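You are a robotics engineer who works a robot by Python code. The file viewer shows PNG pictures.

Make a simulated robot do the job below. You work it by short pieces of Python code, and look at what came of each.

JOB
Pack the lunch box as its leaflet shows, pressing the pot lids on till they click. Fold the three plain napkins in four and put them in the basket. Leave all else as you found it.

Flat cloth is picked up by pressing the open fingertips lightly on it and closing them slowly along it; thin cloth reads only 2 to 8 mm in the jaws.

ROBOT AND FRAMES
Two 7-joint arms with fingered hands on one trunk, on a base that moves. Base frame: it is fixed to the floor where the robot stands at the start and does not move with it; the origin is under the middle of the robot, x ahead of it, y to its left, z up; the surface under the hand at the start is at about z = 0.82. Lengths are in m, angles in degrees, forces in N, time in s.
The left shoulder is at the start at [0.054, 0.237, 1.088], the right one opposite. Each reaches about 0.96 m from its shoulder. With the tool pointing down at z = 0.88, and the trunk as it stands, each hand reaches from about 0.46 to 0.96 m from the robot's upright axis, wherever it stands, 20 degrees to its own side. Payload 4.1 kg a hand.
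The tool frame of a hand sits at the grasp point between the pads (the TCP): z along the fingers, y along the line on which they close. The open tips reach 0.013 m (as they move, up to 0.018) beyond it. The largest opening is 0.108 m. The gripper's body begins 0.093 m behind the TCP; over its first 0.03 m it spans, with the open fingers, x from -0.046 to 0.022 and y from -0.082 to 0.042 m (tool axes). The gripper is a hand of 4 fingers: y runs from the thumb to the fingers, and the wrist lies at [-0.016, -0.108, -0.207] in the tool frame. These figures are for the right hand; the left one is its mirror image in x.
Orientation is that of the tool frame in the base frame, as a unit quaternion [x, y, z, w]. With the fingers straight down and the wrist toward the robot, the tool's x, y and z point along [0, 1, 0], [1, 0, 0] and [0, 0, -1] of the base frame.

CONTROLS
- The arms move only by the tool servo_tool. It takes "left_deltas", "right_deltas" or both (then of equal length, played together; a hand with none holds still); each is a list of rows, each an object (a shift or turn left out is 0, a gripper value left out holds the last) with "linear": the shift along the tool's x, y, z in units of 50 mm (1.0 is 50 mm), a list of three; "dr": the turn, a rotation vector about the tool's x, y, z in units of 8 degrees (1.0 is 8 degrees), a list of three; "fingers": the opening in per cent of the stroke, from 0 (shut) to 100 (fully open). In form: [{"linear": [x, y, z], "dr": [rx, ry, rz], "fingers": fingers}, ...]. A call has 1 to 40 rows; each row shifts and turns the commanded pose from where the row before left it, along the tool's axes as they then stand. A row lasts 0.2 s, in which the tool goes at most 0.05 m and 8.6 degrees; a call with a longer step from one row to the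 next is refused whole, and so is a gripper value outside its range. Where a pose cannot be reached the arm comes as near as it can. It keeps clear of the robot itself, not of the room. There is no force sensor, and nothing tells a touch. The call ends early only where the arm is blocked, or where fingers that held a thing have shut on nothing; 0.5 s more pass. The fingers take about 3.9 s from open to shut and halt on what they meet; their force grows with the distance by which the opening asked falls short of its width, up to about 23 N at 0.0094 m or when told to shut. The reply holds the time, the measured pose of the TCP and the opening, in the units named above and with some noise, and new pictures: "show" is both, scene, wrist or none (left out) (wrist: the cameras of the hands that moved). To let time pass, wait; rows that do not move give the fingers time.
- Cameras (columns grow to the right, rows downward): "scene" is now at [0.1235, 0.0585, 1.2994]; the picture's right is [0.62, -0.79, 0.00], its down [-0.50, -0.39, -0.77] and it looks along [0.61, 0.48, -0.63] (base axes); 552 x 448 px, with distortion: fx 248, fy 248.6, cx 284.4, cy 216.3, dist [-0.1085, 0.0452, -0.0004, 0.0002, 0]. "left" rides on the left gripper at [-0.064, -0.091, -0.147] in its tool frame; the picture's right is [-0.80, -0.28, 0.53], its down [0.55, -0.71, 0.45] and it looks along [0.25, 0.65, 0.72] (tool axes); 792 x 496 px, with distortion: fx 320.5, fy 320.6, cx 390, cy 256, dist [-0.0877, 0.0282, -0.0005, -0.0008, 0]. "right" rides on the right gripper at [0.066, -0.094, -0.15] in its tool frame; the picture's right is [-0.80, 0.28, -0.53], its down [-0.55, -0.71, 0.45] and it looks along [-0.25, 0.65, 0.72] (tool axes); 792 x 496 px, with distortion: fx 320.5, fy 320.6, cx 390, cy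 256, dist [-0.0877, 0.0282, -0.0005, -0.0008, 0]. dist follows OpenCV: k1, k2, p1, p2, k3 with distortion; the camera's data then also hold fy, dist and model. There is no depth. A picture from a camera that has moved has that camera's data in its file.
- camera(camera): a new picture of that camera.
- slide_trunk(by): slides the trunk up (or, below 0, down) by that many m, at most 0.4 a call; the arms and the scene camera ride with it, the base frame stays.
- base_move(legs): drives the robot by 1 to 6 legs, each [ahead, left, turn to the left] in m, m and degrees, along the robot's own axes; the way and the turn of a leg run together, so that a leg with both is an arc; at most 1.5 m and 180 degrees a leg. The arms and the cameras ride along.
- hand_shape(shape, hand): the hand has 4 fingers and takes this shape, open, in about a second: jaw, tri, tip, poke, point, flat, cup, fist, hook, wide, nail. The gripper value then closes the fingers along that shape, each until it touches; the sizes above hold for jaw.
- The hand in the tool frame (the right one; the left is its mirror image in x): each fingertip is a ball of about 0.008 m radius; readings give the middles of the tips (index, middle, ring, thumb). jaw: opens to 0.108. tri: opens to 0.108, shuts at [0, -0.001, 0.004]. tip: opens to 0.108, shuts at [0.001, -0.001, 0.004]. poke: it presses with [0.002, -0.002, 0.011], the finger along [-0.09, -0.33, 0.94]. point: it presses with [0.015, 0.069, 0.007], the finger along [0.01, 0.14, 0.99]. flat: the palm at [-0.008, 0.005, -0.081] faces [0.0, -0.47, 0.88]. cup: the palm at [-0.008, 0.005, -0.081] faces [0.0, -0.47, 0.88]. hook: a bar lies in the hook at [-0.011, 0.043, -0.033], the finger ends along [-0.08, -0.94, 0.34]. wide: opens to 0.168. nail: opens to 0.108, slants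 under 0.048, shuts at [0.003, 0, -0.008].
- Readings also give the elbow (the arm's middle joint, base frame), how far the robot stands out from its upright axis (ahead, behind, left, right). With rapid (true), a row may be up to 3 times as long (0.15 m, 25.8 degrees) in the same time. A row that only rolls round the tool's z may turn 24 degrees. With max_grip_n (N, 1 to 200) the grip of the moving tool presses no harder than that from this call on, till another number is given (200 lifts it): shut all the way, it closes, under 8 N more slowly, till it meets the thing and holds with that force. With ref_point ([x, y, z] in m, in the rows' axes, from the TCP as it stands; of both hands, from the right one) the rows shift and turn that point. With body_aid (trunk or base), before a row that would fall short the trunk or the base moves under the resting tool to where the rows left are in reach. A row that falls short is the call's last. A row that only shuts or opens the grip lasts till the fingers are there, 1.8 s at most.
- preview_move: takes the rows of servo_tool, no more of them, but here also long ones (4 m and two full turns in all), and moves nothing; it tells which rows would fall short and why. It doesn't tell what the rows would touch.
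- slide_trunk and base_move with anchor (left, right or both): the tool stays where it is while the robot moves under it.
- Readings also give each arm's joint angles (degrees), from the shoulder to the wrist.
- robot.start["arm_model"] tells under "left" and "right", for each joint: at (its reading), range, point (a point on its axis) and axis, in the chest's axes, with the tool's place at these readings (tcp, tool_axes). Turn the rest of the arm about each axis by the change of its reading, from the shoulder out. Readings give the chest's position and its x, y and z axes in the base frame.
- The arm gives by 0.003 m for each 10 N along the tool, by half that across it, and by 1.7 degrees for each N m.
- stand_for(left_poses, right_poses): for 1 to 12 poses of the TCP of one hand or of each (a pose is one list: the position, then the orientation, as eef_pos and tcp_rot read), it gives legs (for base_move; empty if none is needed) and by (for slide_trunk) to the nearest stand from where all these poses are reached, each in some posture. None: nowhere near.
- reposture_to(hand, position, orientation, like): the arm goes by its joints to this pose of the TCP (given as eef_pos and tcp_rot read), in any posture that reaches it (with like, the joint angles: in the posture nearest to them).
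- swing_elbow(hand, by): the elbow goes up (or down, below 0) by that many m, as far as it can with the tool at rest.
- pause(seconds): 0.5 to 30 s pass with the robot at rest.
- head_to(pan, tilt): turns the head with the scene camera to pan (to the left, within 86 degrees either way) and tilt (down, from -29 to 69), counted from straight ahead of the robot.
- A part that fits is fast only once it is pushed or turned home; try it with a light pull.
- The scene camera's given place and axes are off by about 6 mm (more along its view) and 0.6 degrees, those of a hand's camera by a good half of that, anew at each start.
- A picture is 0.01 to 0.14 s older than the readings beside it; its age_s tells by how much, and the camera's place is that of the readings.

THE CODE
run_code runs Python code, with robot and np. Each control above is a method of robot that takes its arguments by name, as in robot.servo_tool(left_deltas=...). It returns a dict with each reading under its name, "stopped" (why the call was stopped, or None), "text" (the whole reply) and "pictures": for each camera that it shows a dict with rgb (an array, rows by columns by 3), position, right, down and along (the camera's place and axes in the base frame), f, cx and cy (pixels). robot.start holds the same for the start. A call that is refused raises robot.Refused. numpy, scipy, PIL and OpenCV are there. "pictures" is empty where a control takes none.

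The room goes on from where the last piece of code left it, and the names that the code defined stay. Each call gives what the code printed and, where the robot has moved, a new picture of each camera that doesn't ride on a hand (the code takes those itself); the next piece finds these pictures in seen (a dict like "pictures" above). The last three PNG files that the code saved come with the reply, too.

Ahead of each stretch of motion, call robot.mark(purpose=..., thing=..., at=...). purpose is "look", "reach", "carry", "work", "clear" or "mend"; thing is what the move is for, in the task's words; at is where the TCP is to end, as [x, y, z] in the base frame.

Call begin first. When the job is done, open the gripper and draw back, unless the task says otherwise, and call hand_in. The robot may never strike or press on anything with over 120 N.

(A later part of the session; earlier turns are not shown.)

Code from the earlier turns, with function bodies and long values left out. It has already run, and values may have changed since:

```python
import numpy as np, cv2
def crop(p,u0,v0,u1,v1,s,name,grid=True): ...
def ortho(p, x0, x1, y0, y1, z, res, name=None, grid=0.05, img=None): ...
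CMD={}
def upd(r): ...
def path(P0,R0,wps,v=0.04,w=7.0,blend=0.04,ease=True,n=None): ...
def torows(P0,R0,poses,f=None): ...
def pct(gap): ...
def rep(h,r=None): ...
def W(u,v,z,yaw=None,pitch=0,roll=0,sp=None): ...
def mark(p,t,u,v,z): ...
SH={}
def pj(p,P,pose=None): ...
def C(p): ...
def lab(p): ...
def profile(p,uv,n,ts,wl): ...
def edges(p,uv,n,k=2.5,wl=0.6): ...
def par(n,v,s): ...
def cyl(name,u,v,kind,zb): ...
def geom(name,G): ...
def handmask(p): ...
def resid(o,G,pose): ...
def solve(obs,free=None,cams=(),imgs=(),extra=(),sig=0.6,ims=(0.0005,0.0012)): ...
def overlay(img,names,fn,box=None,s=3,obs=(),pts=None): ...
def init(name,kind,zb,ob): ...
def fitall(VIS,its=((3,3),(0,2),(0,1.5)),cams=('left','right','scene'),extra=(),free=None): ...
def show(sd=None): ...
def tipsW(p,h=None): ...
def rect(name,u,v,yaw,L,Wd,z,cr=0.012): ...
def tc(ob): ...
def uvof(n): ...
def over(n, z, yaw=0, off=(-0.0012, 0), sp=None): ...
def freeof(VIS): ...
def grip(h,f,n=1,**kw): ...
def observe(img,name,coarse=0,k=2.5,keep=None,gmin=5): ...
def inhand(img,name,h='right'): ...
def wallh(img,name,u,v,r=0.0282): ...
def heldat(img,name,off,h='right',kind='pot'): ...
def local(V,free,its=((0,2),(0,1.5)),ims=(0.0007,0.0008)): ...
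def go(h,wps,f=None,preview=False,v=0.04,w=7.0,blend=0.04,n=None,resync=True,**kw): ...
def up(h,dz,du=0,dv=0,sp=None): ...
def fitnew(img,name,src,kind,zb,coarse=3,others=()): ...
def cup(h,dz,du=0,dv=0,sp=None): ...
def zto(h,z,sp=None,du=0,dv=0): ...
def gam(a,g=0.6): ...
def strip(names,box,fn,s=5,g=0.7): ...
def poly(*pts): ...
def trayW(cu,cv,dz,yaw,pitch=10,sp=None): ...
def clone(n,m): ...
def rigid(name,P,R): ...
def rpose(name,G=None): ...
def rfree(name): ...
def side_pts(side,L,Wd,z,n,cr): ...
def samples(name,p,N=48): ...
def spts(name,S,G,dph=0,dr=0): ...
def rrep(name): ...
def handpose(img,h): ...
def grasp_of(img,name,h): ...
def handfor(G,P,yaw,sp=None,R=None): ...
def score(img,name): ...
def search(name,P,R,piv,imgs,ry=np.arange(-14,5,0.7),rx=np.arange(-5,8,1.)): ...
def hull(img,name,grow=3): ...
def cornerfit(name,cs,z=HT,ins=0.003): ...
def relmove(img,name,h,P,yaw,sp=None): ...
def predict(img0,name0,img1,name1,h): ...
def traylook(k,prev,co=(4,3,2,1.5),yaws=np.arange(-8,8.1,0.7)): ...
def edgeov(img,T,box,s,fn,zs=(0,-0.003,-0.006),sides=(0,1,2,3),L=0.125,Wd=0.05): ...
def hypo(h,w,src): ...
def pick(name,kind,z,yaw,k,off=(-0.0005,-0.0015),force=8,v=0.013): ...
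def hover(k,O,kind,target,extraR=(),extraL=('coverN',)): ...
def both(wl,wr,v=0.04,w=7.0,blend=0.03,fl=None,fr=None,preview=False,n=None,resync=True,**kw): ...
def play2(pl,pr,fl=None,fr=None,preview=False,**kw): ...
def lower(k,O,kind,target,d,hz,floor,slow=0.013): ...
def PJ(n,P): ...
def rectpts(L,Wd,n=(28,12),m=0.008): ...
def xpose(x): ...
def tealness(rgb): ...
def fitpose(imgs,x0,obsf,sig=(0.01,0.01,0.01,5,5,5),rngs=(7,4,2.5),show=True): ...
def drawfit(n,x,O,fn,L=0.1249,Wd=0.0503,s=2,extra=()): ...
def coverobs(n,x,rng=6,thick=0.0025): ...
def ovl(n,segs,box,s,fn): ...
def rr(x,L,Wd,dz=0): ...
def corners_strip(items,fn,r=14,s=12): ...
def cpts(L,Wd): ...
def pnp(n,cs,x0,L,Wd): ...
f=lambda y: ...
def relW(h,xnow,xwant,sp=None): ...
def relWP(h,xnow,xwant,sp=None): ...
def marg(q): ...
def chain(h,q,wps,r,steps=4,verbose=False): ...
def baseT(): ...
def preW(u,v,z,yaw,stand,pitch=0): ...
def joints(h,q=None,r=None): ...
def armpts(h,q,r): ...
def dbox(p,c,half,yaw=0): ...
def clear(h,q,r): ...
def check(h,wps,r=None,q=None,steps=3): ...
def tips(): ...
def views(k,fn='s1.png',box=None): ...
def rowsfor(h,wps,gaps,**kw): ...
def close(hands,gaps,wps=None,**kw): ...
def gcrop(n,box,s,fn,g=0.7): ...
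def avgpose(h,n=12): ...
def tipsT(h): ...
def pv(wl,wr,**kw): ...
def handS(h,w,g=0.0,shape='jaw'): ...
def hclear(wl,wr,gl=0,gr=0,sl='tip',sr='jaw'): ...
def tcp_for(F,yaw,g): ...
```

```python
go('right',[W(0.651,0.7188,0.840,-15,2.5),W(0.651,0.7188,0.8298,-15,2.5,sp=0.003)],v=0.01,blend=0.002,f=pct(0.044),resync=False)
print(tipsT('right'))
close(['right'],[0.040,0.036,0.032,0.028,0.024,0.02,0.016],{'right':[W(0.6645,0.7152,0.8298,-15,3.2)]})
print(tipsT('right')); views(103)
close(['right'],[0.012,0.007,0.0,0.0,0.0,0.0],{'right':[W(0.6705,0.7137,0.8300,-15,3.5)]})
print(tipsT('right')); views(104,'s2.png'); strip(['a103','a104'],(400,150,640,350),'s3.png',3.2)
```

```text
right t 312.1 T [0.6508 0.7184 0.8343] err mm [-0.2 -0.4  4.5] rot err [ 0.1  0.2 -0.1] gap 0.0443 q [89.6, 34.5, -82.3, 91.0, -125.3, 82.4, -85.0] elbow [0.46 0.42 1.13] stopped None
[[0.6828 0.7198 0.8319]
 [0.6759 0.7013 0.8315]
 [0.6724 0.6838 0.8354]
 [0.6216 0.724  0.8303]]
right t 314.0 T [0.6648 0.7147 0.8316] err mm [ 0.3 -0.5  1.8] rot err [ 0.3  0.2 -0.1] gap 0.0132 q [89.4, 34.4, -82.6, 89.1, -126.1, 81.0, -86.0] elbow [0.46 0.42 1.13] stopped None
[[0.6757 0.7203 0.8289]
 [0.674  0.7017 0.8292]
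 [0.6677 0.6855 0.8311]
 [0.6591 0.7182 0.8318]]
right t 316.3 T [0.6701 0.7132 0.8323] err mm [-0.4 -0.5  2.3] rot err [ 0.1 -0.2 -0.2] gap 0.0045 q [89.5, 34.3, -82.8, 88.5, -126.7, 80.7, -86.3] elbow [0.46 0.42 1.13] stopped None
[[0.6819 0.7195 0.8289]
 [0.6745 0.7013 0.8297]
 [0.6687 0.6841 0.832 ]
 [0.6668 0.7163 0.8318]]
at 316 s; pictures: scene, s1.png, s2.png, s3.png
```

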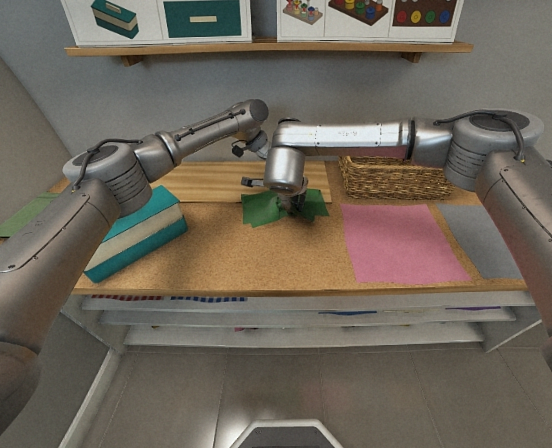

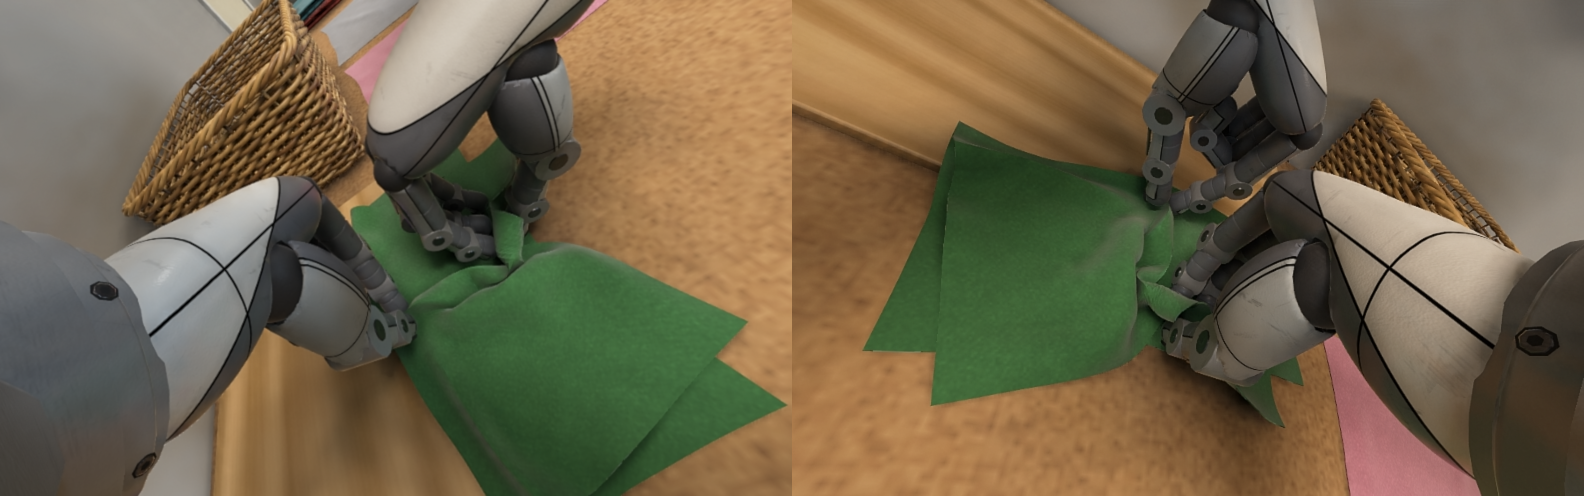

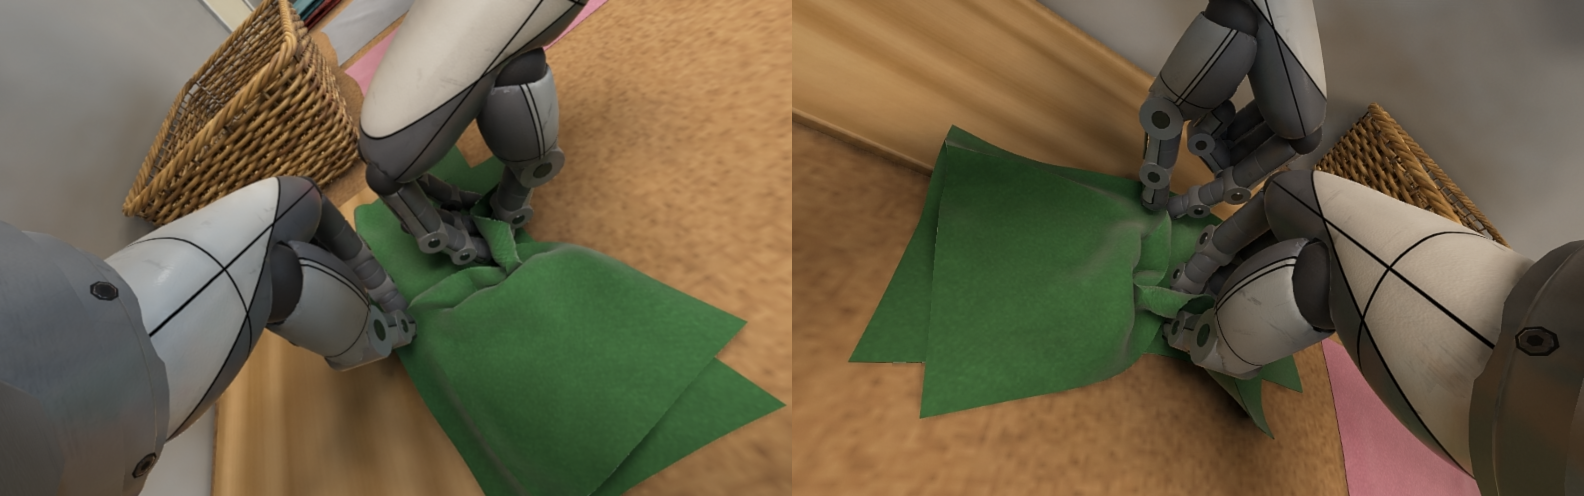

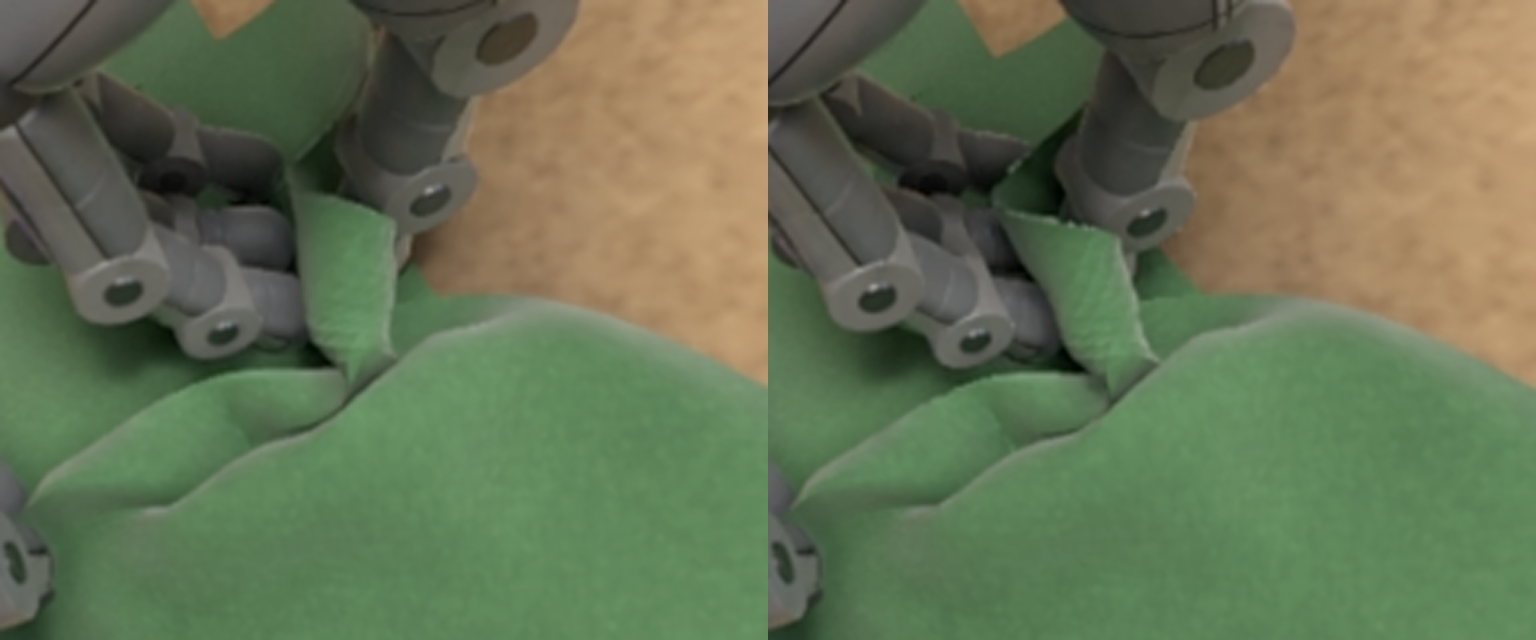

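```python
mark('work','green napkin: second fold',0.735,0.7365,0.88)
both([W(0.738,0.7365,0.878,-90,0,0)],[W(0.6695,0.7137,0.845,-15,3),W(0.657,0.716,0.878,-18,2)],v=0.012,blend=0.005,resync=False)
print(tipsT('right')); views(105); gcrop('s105',(225,160,345,245),10,'s2.png',0.55); gcrop('b105',(280,170,530,450),4,'s3.png',0.6)
```

```text
left t 317.9 T [0.7386 0.7367 0.8782] err mm [0.6 0.2 0.2] rot err [-0.   0.1 -0.4] gap 0.0057 q [85.0, 30.3, -67.2, 61.9, 113.1, -67.3, -47.4] elbow [0.46 1.03 1.1 ] stopped None
right t 317.9 T [0.6573 0.7147 0.8784] err mm [ 0.3 -1.3  0.4] rot err [ 0.2  0.2 -0.3] gap 0.0039 q [93.1, 35.7, -80.4, 89.5, -120.9, 85.6, -86.0] elbow [0.46 0.42 1.15] stopped None
[[0.6694 0.7204 0.8747]
 [0.6613 0.7032 0.8759]
 [0.6527 0.6875 0.8775]
 [0.6556 0.7179 0.8772]]
at 318 s; pictures: scene, s1.png, s2.png, s3.png
```

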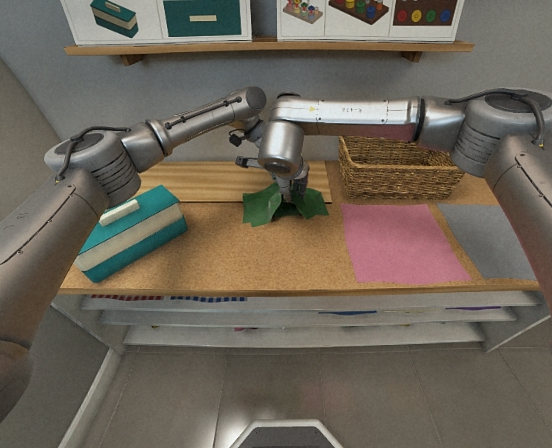

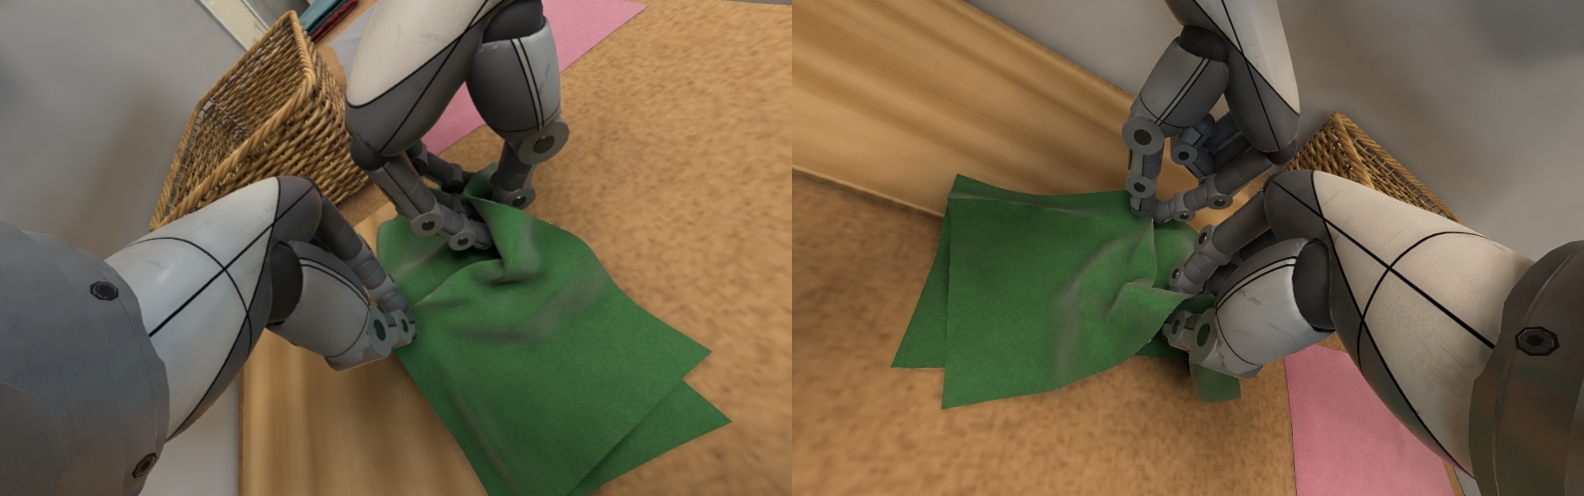

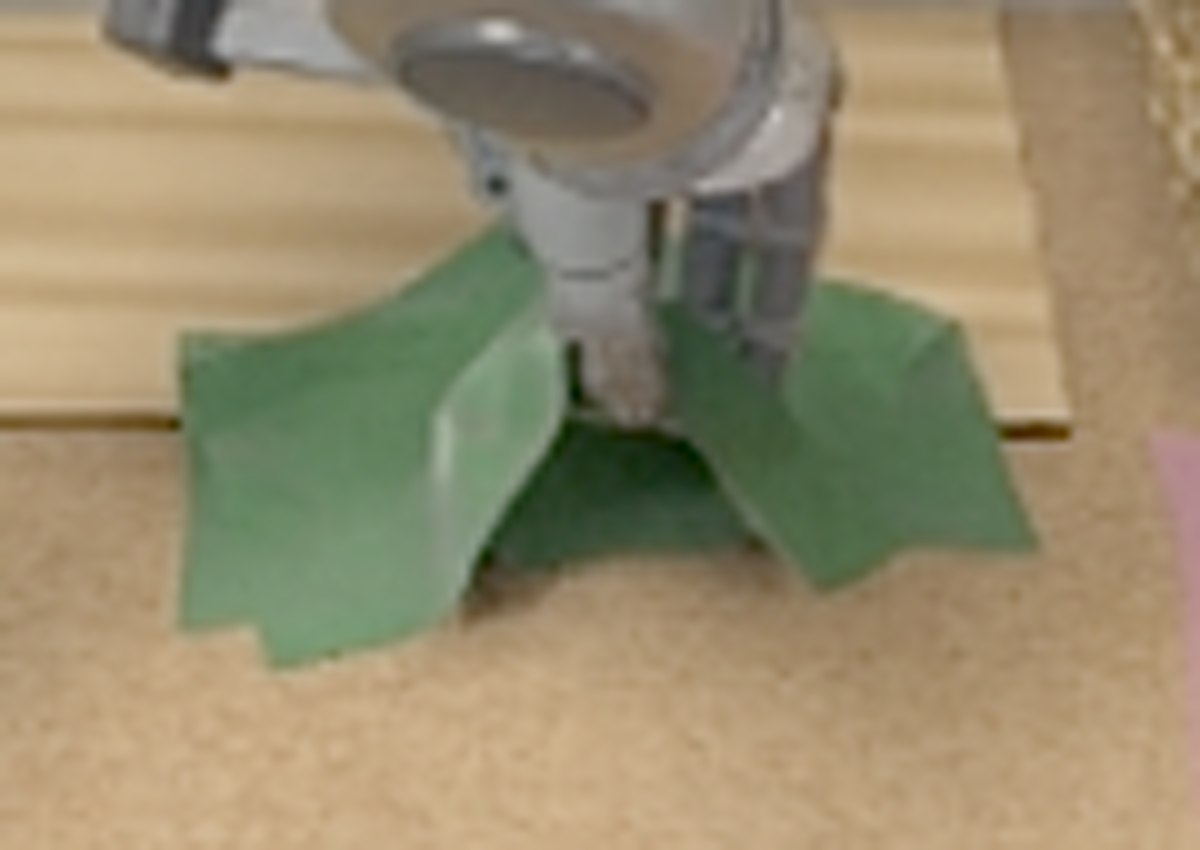

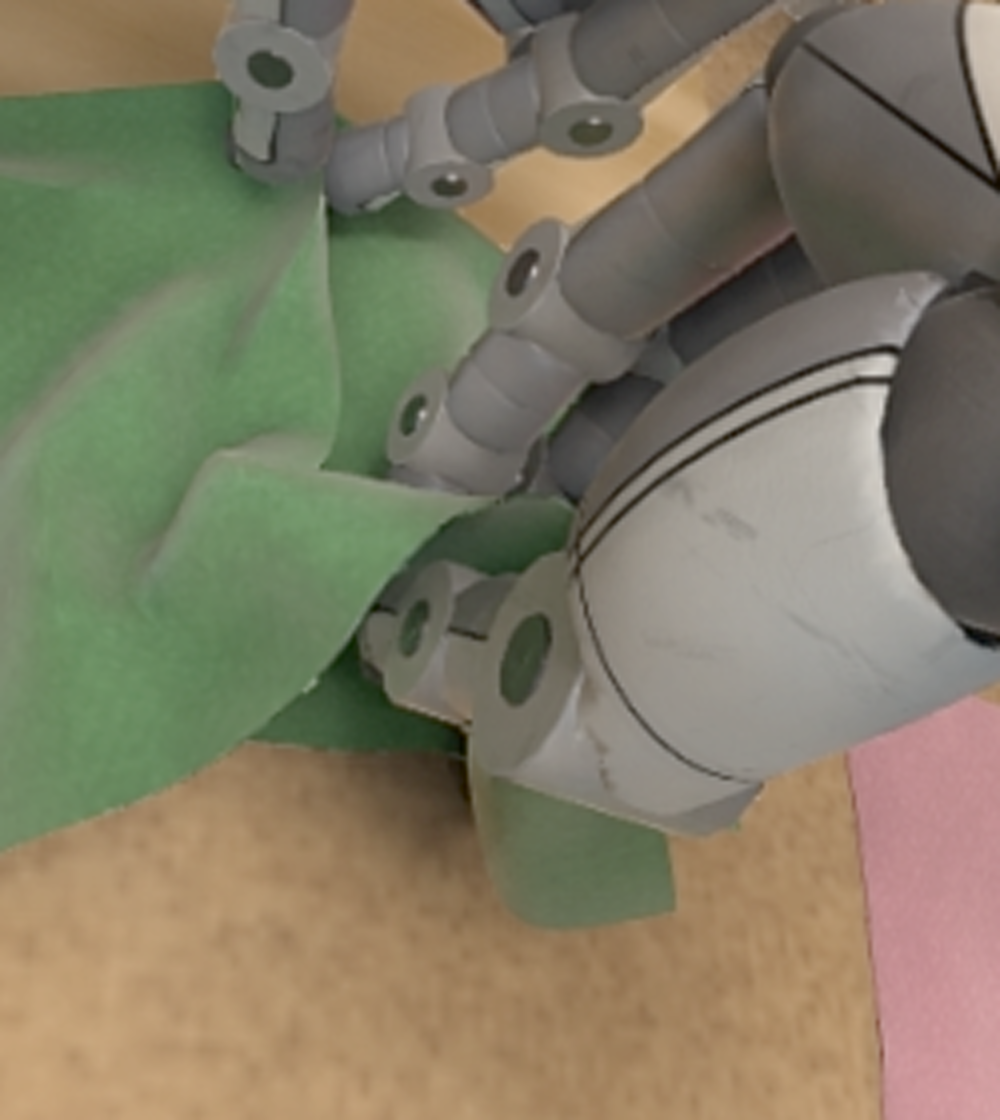

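```python
mark('mend','green napkin: turn the strip over',0.73,0.84,0.885)
both([W(0.746,0.7365,0.849,-90,0,0)],[W(0.645,0.716,0.845,-18,2)],v=0.015,resync=False)
close(['left','right'],[0.008,0.014,0.02,0.026,0.03])
wl=[cup('left',0.035),W(0.735,0.80,0.895,-45),W(0.725,0.835,0.89,0)]
wr=[cup('right',0.04),W(0.68,0.66,0.895,-8),W(0.745,0.645,0.89,0)]
both(wl,wr,fl=pct(0.035),fr=pct(0.035),blend=0.02,resync=False)
views(106); ortho(C('s106'),0.56,0.82,0.56,0.92,0.827,0.0003,'s2.png')
```

```text
left t 319.4 T [0.7457 0.737  0.8494] err mm [-0.3  0.5  0.4] rot err [-0.   0.1 -0.4] gap 0.0057 q [83.1, 27.9, -66.8, 58.0, 112.0, -67.1, -50.4] elbow [0.46 1.02 1.08] stopped None
right t 319.4 T [0.6456 0.7154 0.8452] err mm [ 0.6 -0.6  0.2] rot err [ 0.2  0.2 -0.2] gap 0.0035 q [90.9, 34.8, -82.1, 91.6, -123.5, 85.0, -82.5] elbow [0.46 0.42 1.14] stopped None
left t 322.0 T [0.7464 0.7368 0.849 ] err mm [0.4 0.3 0. ] rot err [-0.   0.1 -0.4] gap 0.0299 q [83.1, 27.7, -66.8, 57.8, 112.0, -67.1, -50.5] elbow [0.46 1.02 1.08] stopped None
right t 322.0 T [0.6455 0.7154 0.8453] err mm [ 0.5 -0.6  0.3] rot err [ 0.2  0.2 -0.2] gap 0.0297 q [90.9, 34.8, -82.0, 91.6, -123.4, 85.0, -82.6] elbow [0.46 0.42 1.14] stopped None
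left t 325.5 T [0.7255 0.8354 0.8902] err mm [0.5 0.4 0.2] rot err [ 0.2 -0.1  0. ] gap 0.0347 q [88.3, 48.8, -88.3, 103.0, 55.5, -66.3, 83.7] elbow [0.42 1.13 1.14] stopped None
right t 325.5 T [0.7457 0.6436 0.8903] err mm [ 0.7 -1.4  0.3] rot err [-0.2  0.1 -0.5] gap 0.0347 q [88.3, 43.8, -77.3, 76.2, -114.1, 66.0, -122.2] elbow [0.44 0.36 1.14] stopped None
at 325 s; pictures: scene, s1.png, s2.png
```

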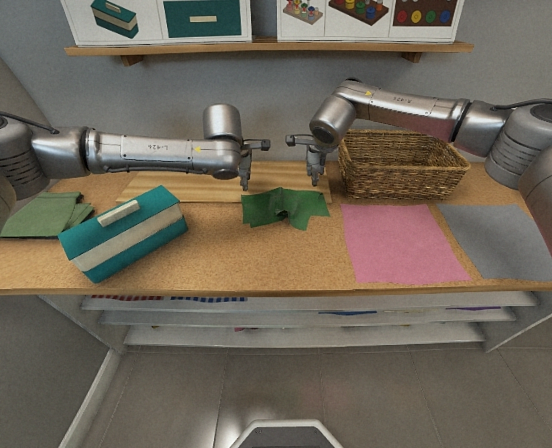

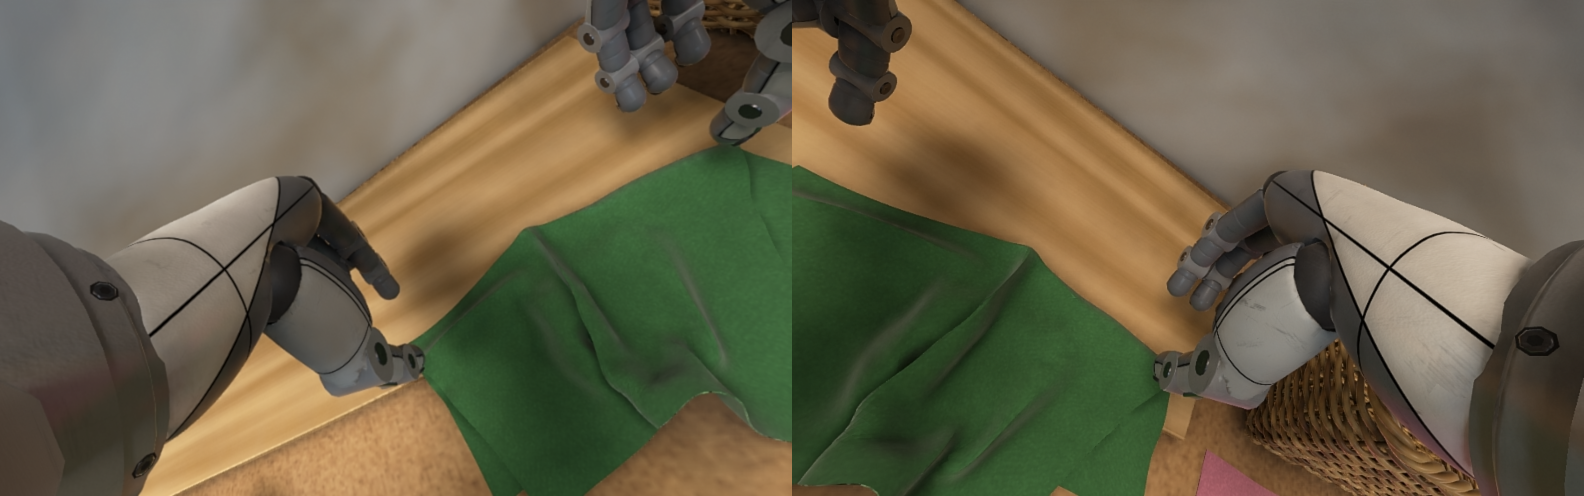

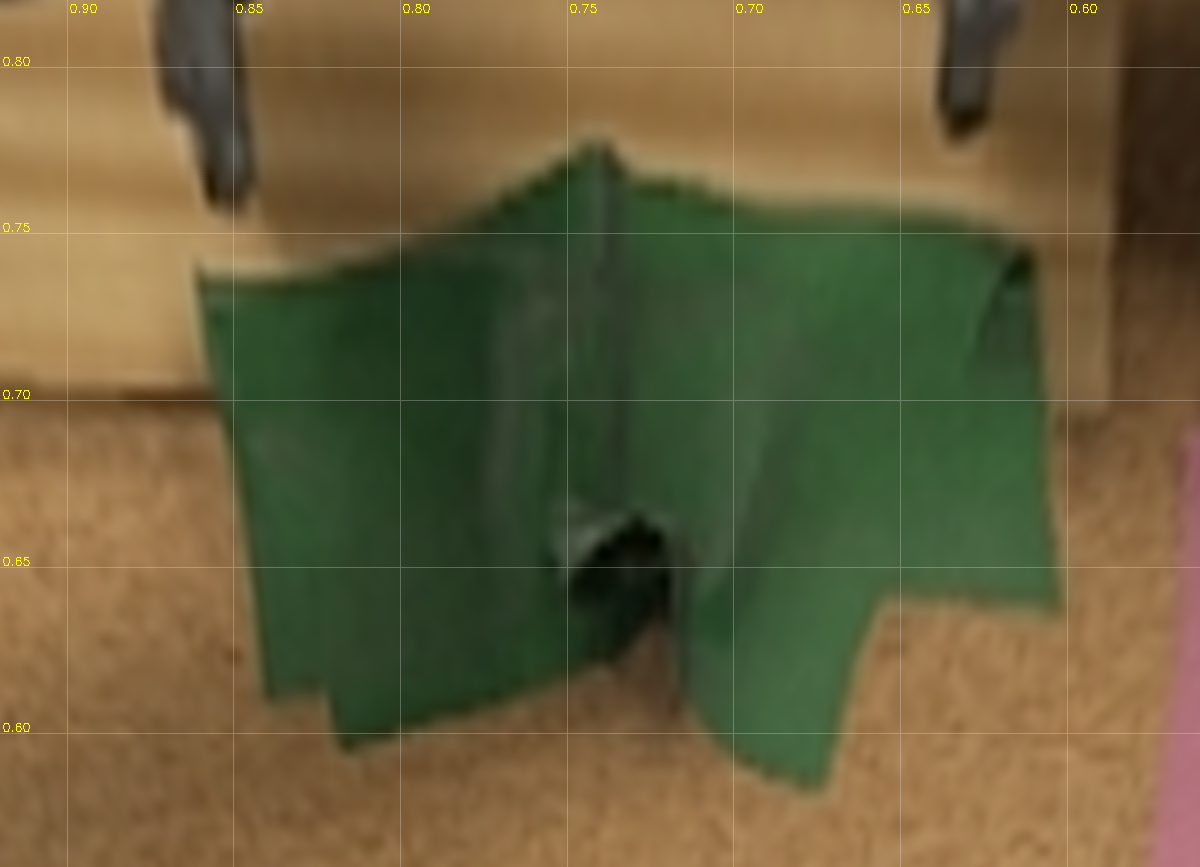

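```python
views(107,'v107.png')
ortho(C('s107'),0.40,0.98,-0.05,1.0,0.82,0.001,'o107.png',0.05)
rep('left');rep('right')
print(baseT())
import inspect
```

```text
left t 325.5 T [0.7255 0.8354 0.8902] err mm [0.5 0.4 0.2] rot err [ 0.2 -0.1  0. ] gap 0.0347 q [88.3, 48.8, -88.3, 103.0, 55.5, -66.3, 83.7] elbow [0.42 1.13 1.14] stopped None
right t 325.5 T [0.7457 0.6436 0.8903] err mm [ 0.7 -1.4  0.3] rot err [-0.2  0.1 -0.5] gap 0.0347 q [88.3, 43.8, -77.3, 76.2, -114.1, 66.0, -122.2] elbow [0.44 0.36 1.14] stopped None
(np.float64(-0.010964073325189783), np.float64(0.7306760493516398), 0.29999999999999893)
at 325 s; pictures: v107.png, o107.png
```

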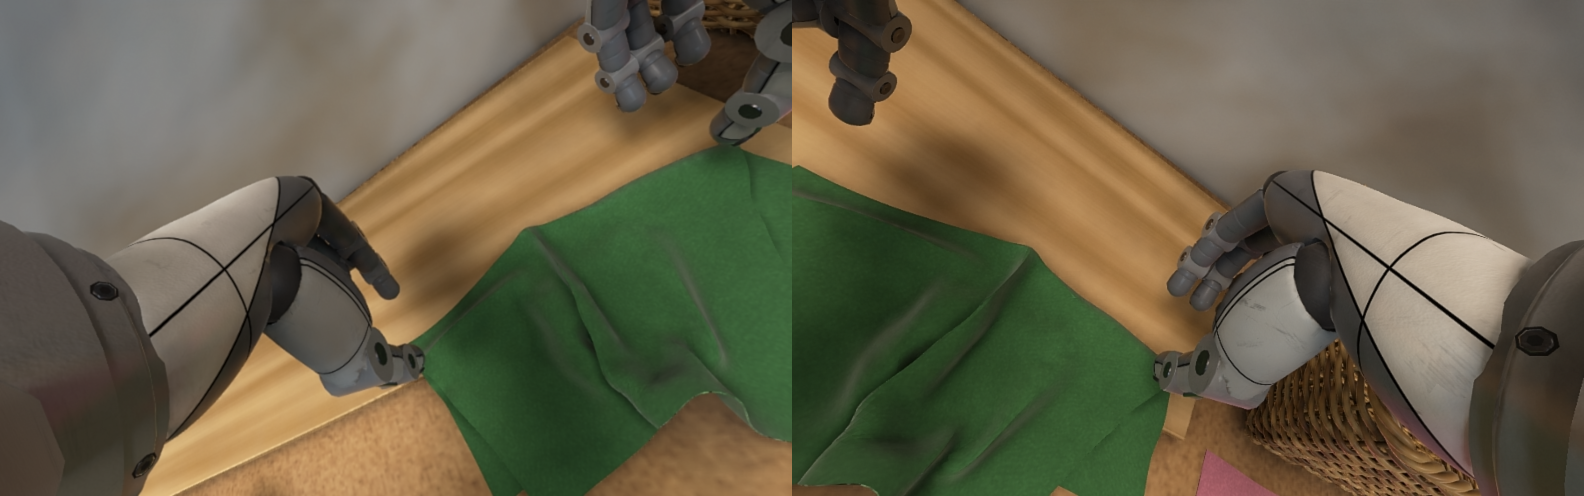

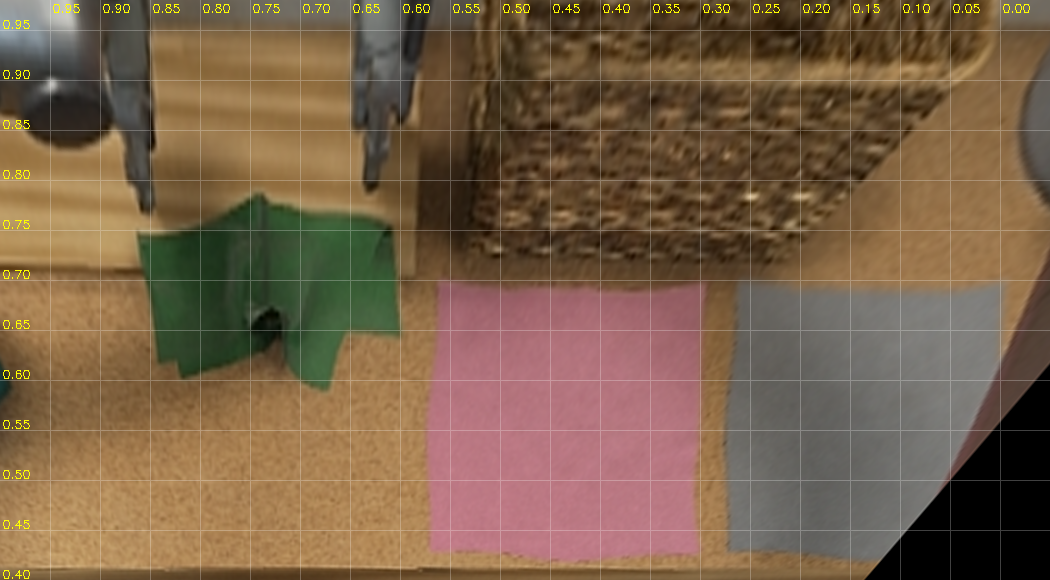

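```python
crop(SH['s107'],150,130,400,330,4,'c1.png')
ortho(C('a107'),0.55,0.85,0.55,0.92,0.828,0.0004,'oa.png',0.05)
ortho(C('b107'),0.55,0.85,0.55,0.92,0.828,0.0004,'ob.png',0.05)
```

```text
at 325 s; pictures: c1.png, oa.png, ob.png
```

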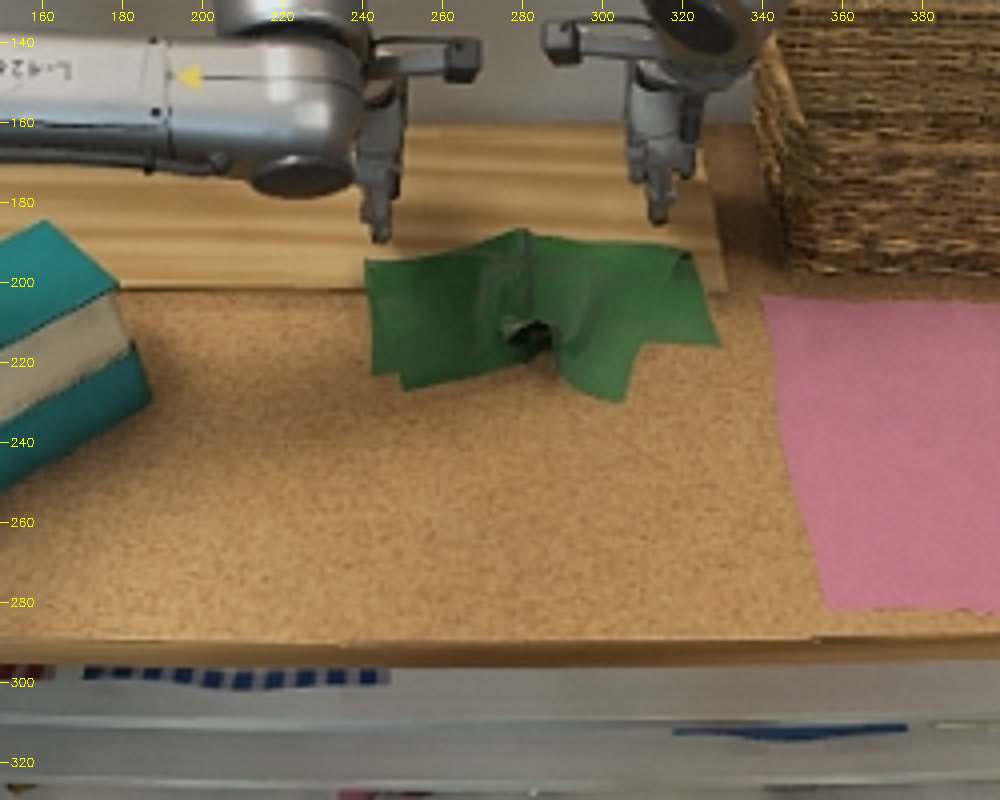

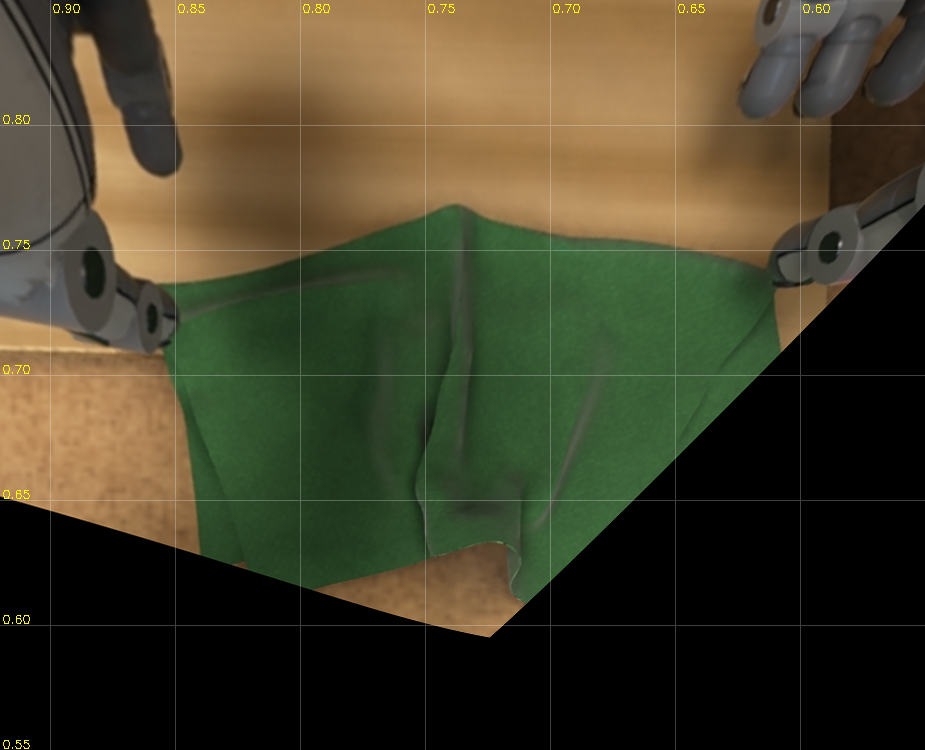

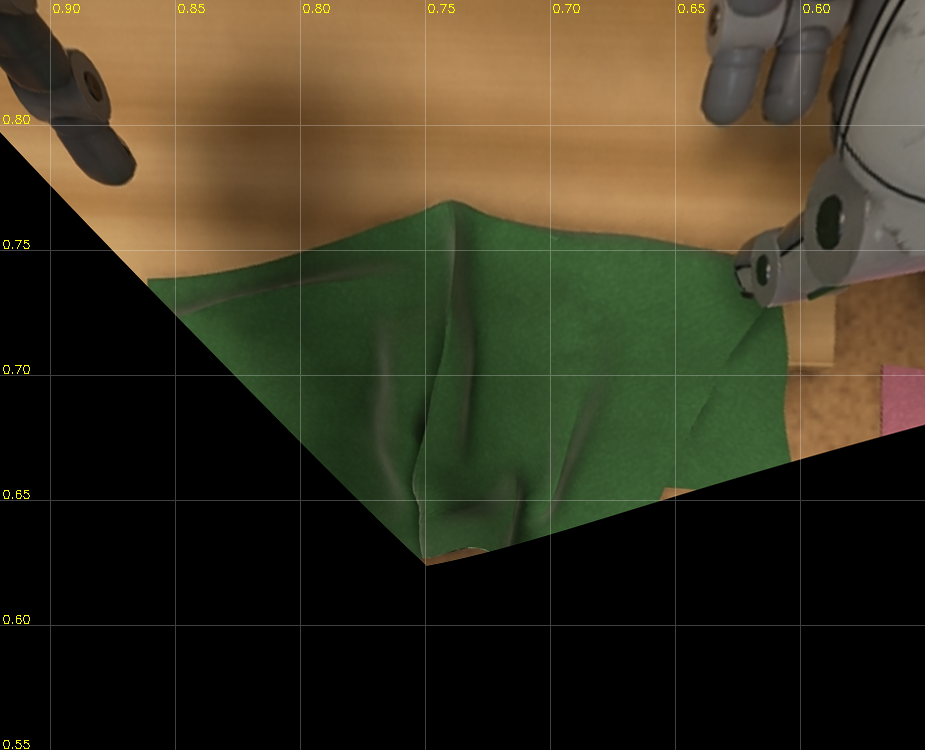

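```python
gl,gr=0.024,0.028
pl=(0.7305,0.834); pr_=(0.7305,0.648)
wl=W(*pl,0.851,-5,-2); wr=W(*pr_,0.851,-11,-2)
print(hclear(wl,wr,gl,gr,'tip','jaw'))
mark('mend','green napkin',0.7305,0.74,0.851)
both([wl],[wr],v=0.015,fl=pct(gl),fr=pct(gr))
print(tipsT('left'));print(tipsT('right'))
views(108,'v108.png')
```

```text
(-0.001, 0, 0)
left t 326.7 T [0.7302 0.8347 0.8515] err mm [-0.3  0.7  0.5] rot err [-0.1  0.1 -0.2] gap 0.0219 q [85.1, 47.4, -88.7, 99.6, 55.9, -61.0, 77.4] elbow [0.43 1.13 1.12] stopped None
right t 326.7 T [0.7301 0.6479 0.8512] err mm [-0.4 -0.1  0.2] rot err [ 0.1 -0.1  0.2] gap 0.0286 q [87.1, 41.1, -79.4, 77.2, -117.6, 70.9, -108.7] elbow [0.45 0.37 1.13] stopped None
[[0.7475 0.8317 0.8473]
 [0.7292 0.8435 0.9032]
 [0.7274 0.8616 0.9118]
 [0.7114 0.8366 0.8489]]
[[0.7524 0.6534 0.8457]
 [0.7486 0.6345 0.8461]
 [0.7462 0.6175 0.8492]
 [0.7073 0.6513 0.8484]]
at 327 s; pictures: scene, v108.png
```

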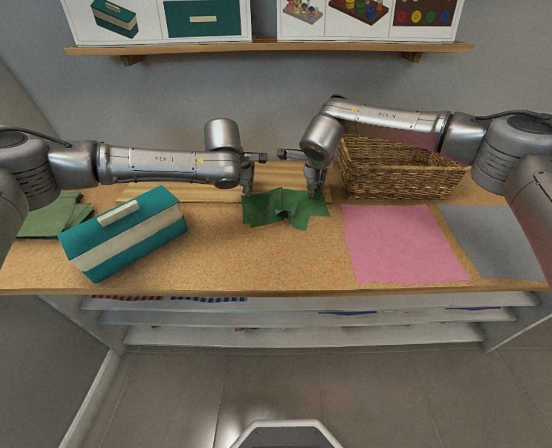

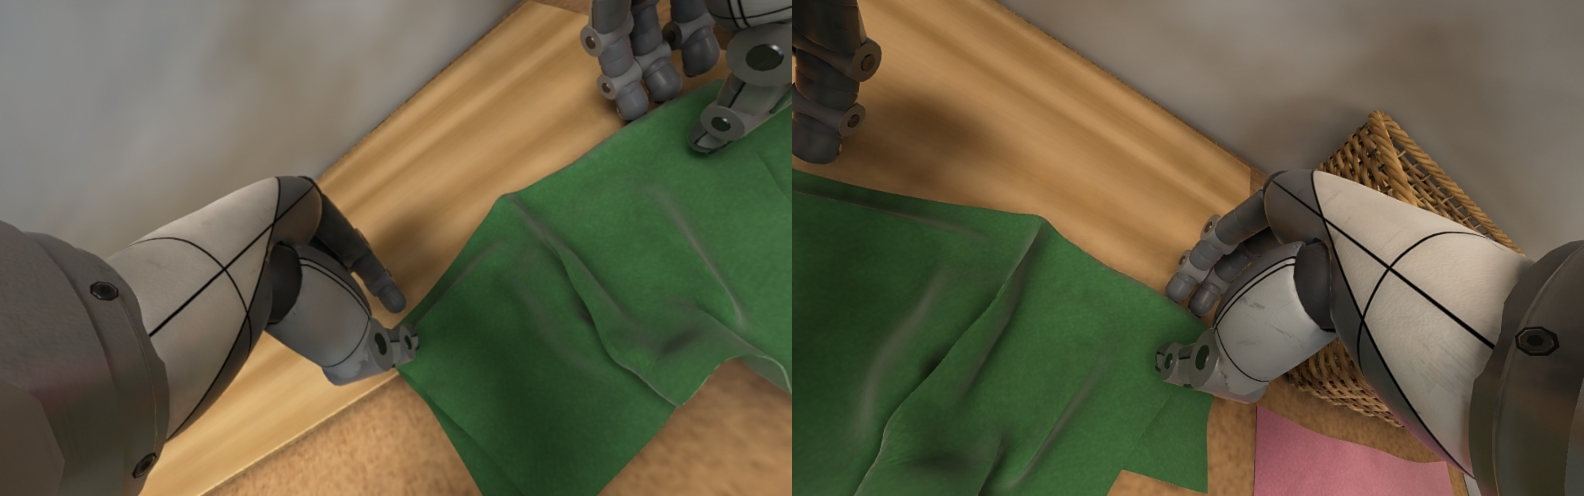

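```python
mark('mend','green napkin',0.735,0.74,0.839)
both([W(0.7315,0.834,0.8385,-5,-2)],[W(0.7315,0.648,0.8395,-11,-2)],v=0.005)
print(tipsT('left'));print(tipsT('right'))
views(109,'v109.png')
```

```text
left t 327.8 T [0.7315 0.833  0.8421] err mm [ 0.  -1.   3.6] rot err [-0.2 -0.3 -0.2] gap 0.0242 q [84.0, 46.7, -88.9, 98.9, 54.4, -60.4, 77.9] elbow [0.43 1.13 1.11] stopped None
right t 327.8 T [0.7311 0.6491 0.8414] err mm [-0.4  1.1  1.9] rot err [ 0.1 -0.1 -0.1] gap 0.0287 q [86.5, 40.3, -79.7, 76.5, -118.4, 70.4, -108.1] elbow [0.45 0.38 1.12] stopped None
[[0.7504 0.8313 0.8382]
 [0.7302 0.842  0.8938]
 [0.7284 0.8601 0.9023]
 [0.7117 0.8362 0.8394]]
[[0.7535 0.6544 0.8359]
 [0.7495 0.6355 0.8363]
 [0.747  0.6186 0.8394]
 [0.7084 0.6526 0.8386]]
at 328 s; pictures: scene, v109.png
```

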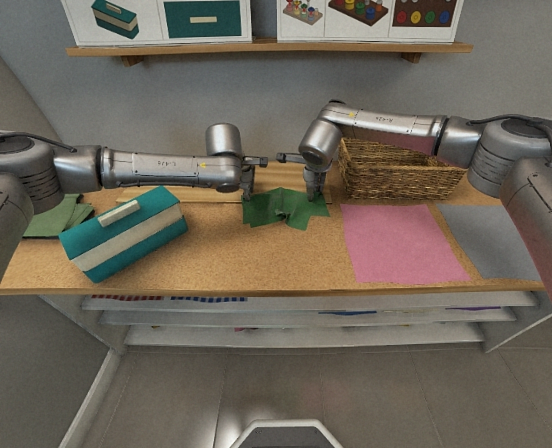

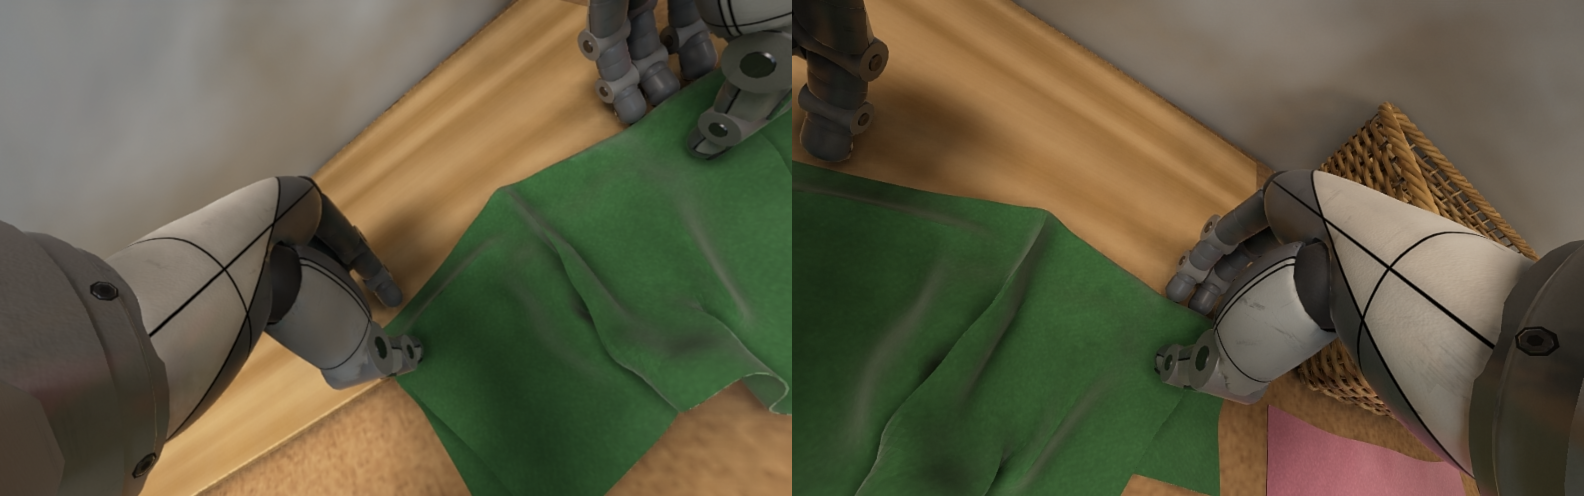

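```python
gaps=[0.024,0.020,0.016,0.012,0.008,0.004,0.0,0.0]
def rows_h(h,wps,gs,nmove):
    P0,R0=CMD[h]; ps=path(P0,R0,wps,n=nmove,ease=False); ps=ps+[ps[-1]]*(len(gs)-nmove)
    rows=torows(P0,R0,ps)
    for r_,g in zip(rows,gs): r_['fingers']=pct(g)
    return rows,ps[-1]
rl,ll=rows_h('left',[W(0.7305,0.834,0.840,-5,-2,sp=0.001),W(0.7235,0.8345,0.840,-5,-2,sp=0.0015)],[0.021,0.018,0.015,0.012,0.008,0.004,0,0],7)
rr,lr=rows_h('right',[W(0.741,0.646,0.8395,-11,-2)],gaps,7)
r=upd(robot.servo_tool(left_deltas=rl,right_deltas=rr,max_grip_n=20)); CMD['left']=ll;CMD['right']=lr
rep('left');rep('right');print(tipsT('left'));print(tipsT('right'))
views(110,'v110.png')
```

```text
left t 329.9 T [0.7229 0.8341 0.8402] err mm [-0.6 -0.4  0.2] rot err [-0.2  0.  -0.2] gap 0.0093 q [84.2, 47.5, -89.6, 100.8, 54.1, -60.6, 79.2] elbow [0.43 1.14 1.12] stopped None
right t 329.9 T [0.7411 0.6471 0.8404] err mm [0.1 1.1 0.9] rot err [ 0.1  0.  -0.1] gap 0.0104 q [86.3, 39.7, -79.6, 74.0, -118.0, 69.5, -109.8] elbow [0.45 0.38 1.12] stopped None
[[0.7279 0.8321 0.8374]
 [0.723  0.8435 0.9031]
 [0.7228 0.8616 0.9113]
 [0.7179 0.8328 0.8398]]
[[0.7542 0.6527 0.8364]
 [0.7496 0.6355 0.837 ]
 [0.7443 0.6174 0.839 ]
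 [0.74   0.6491 0.8407]]
at 330 s; pictures: scene, v110.png
```

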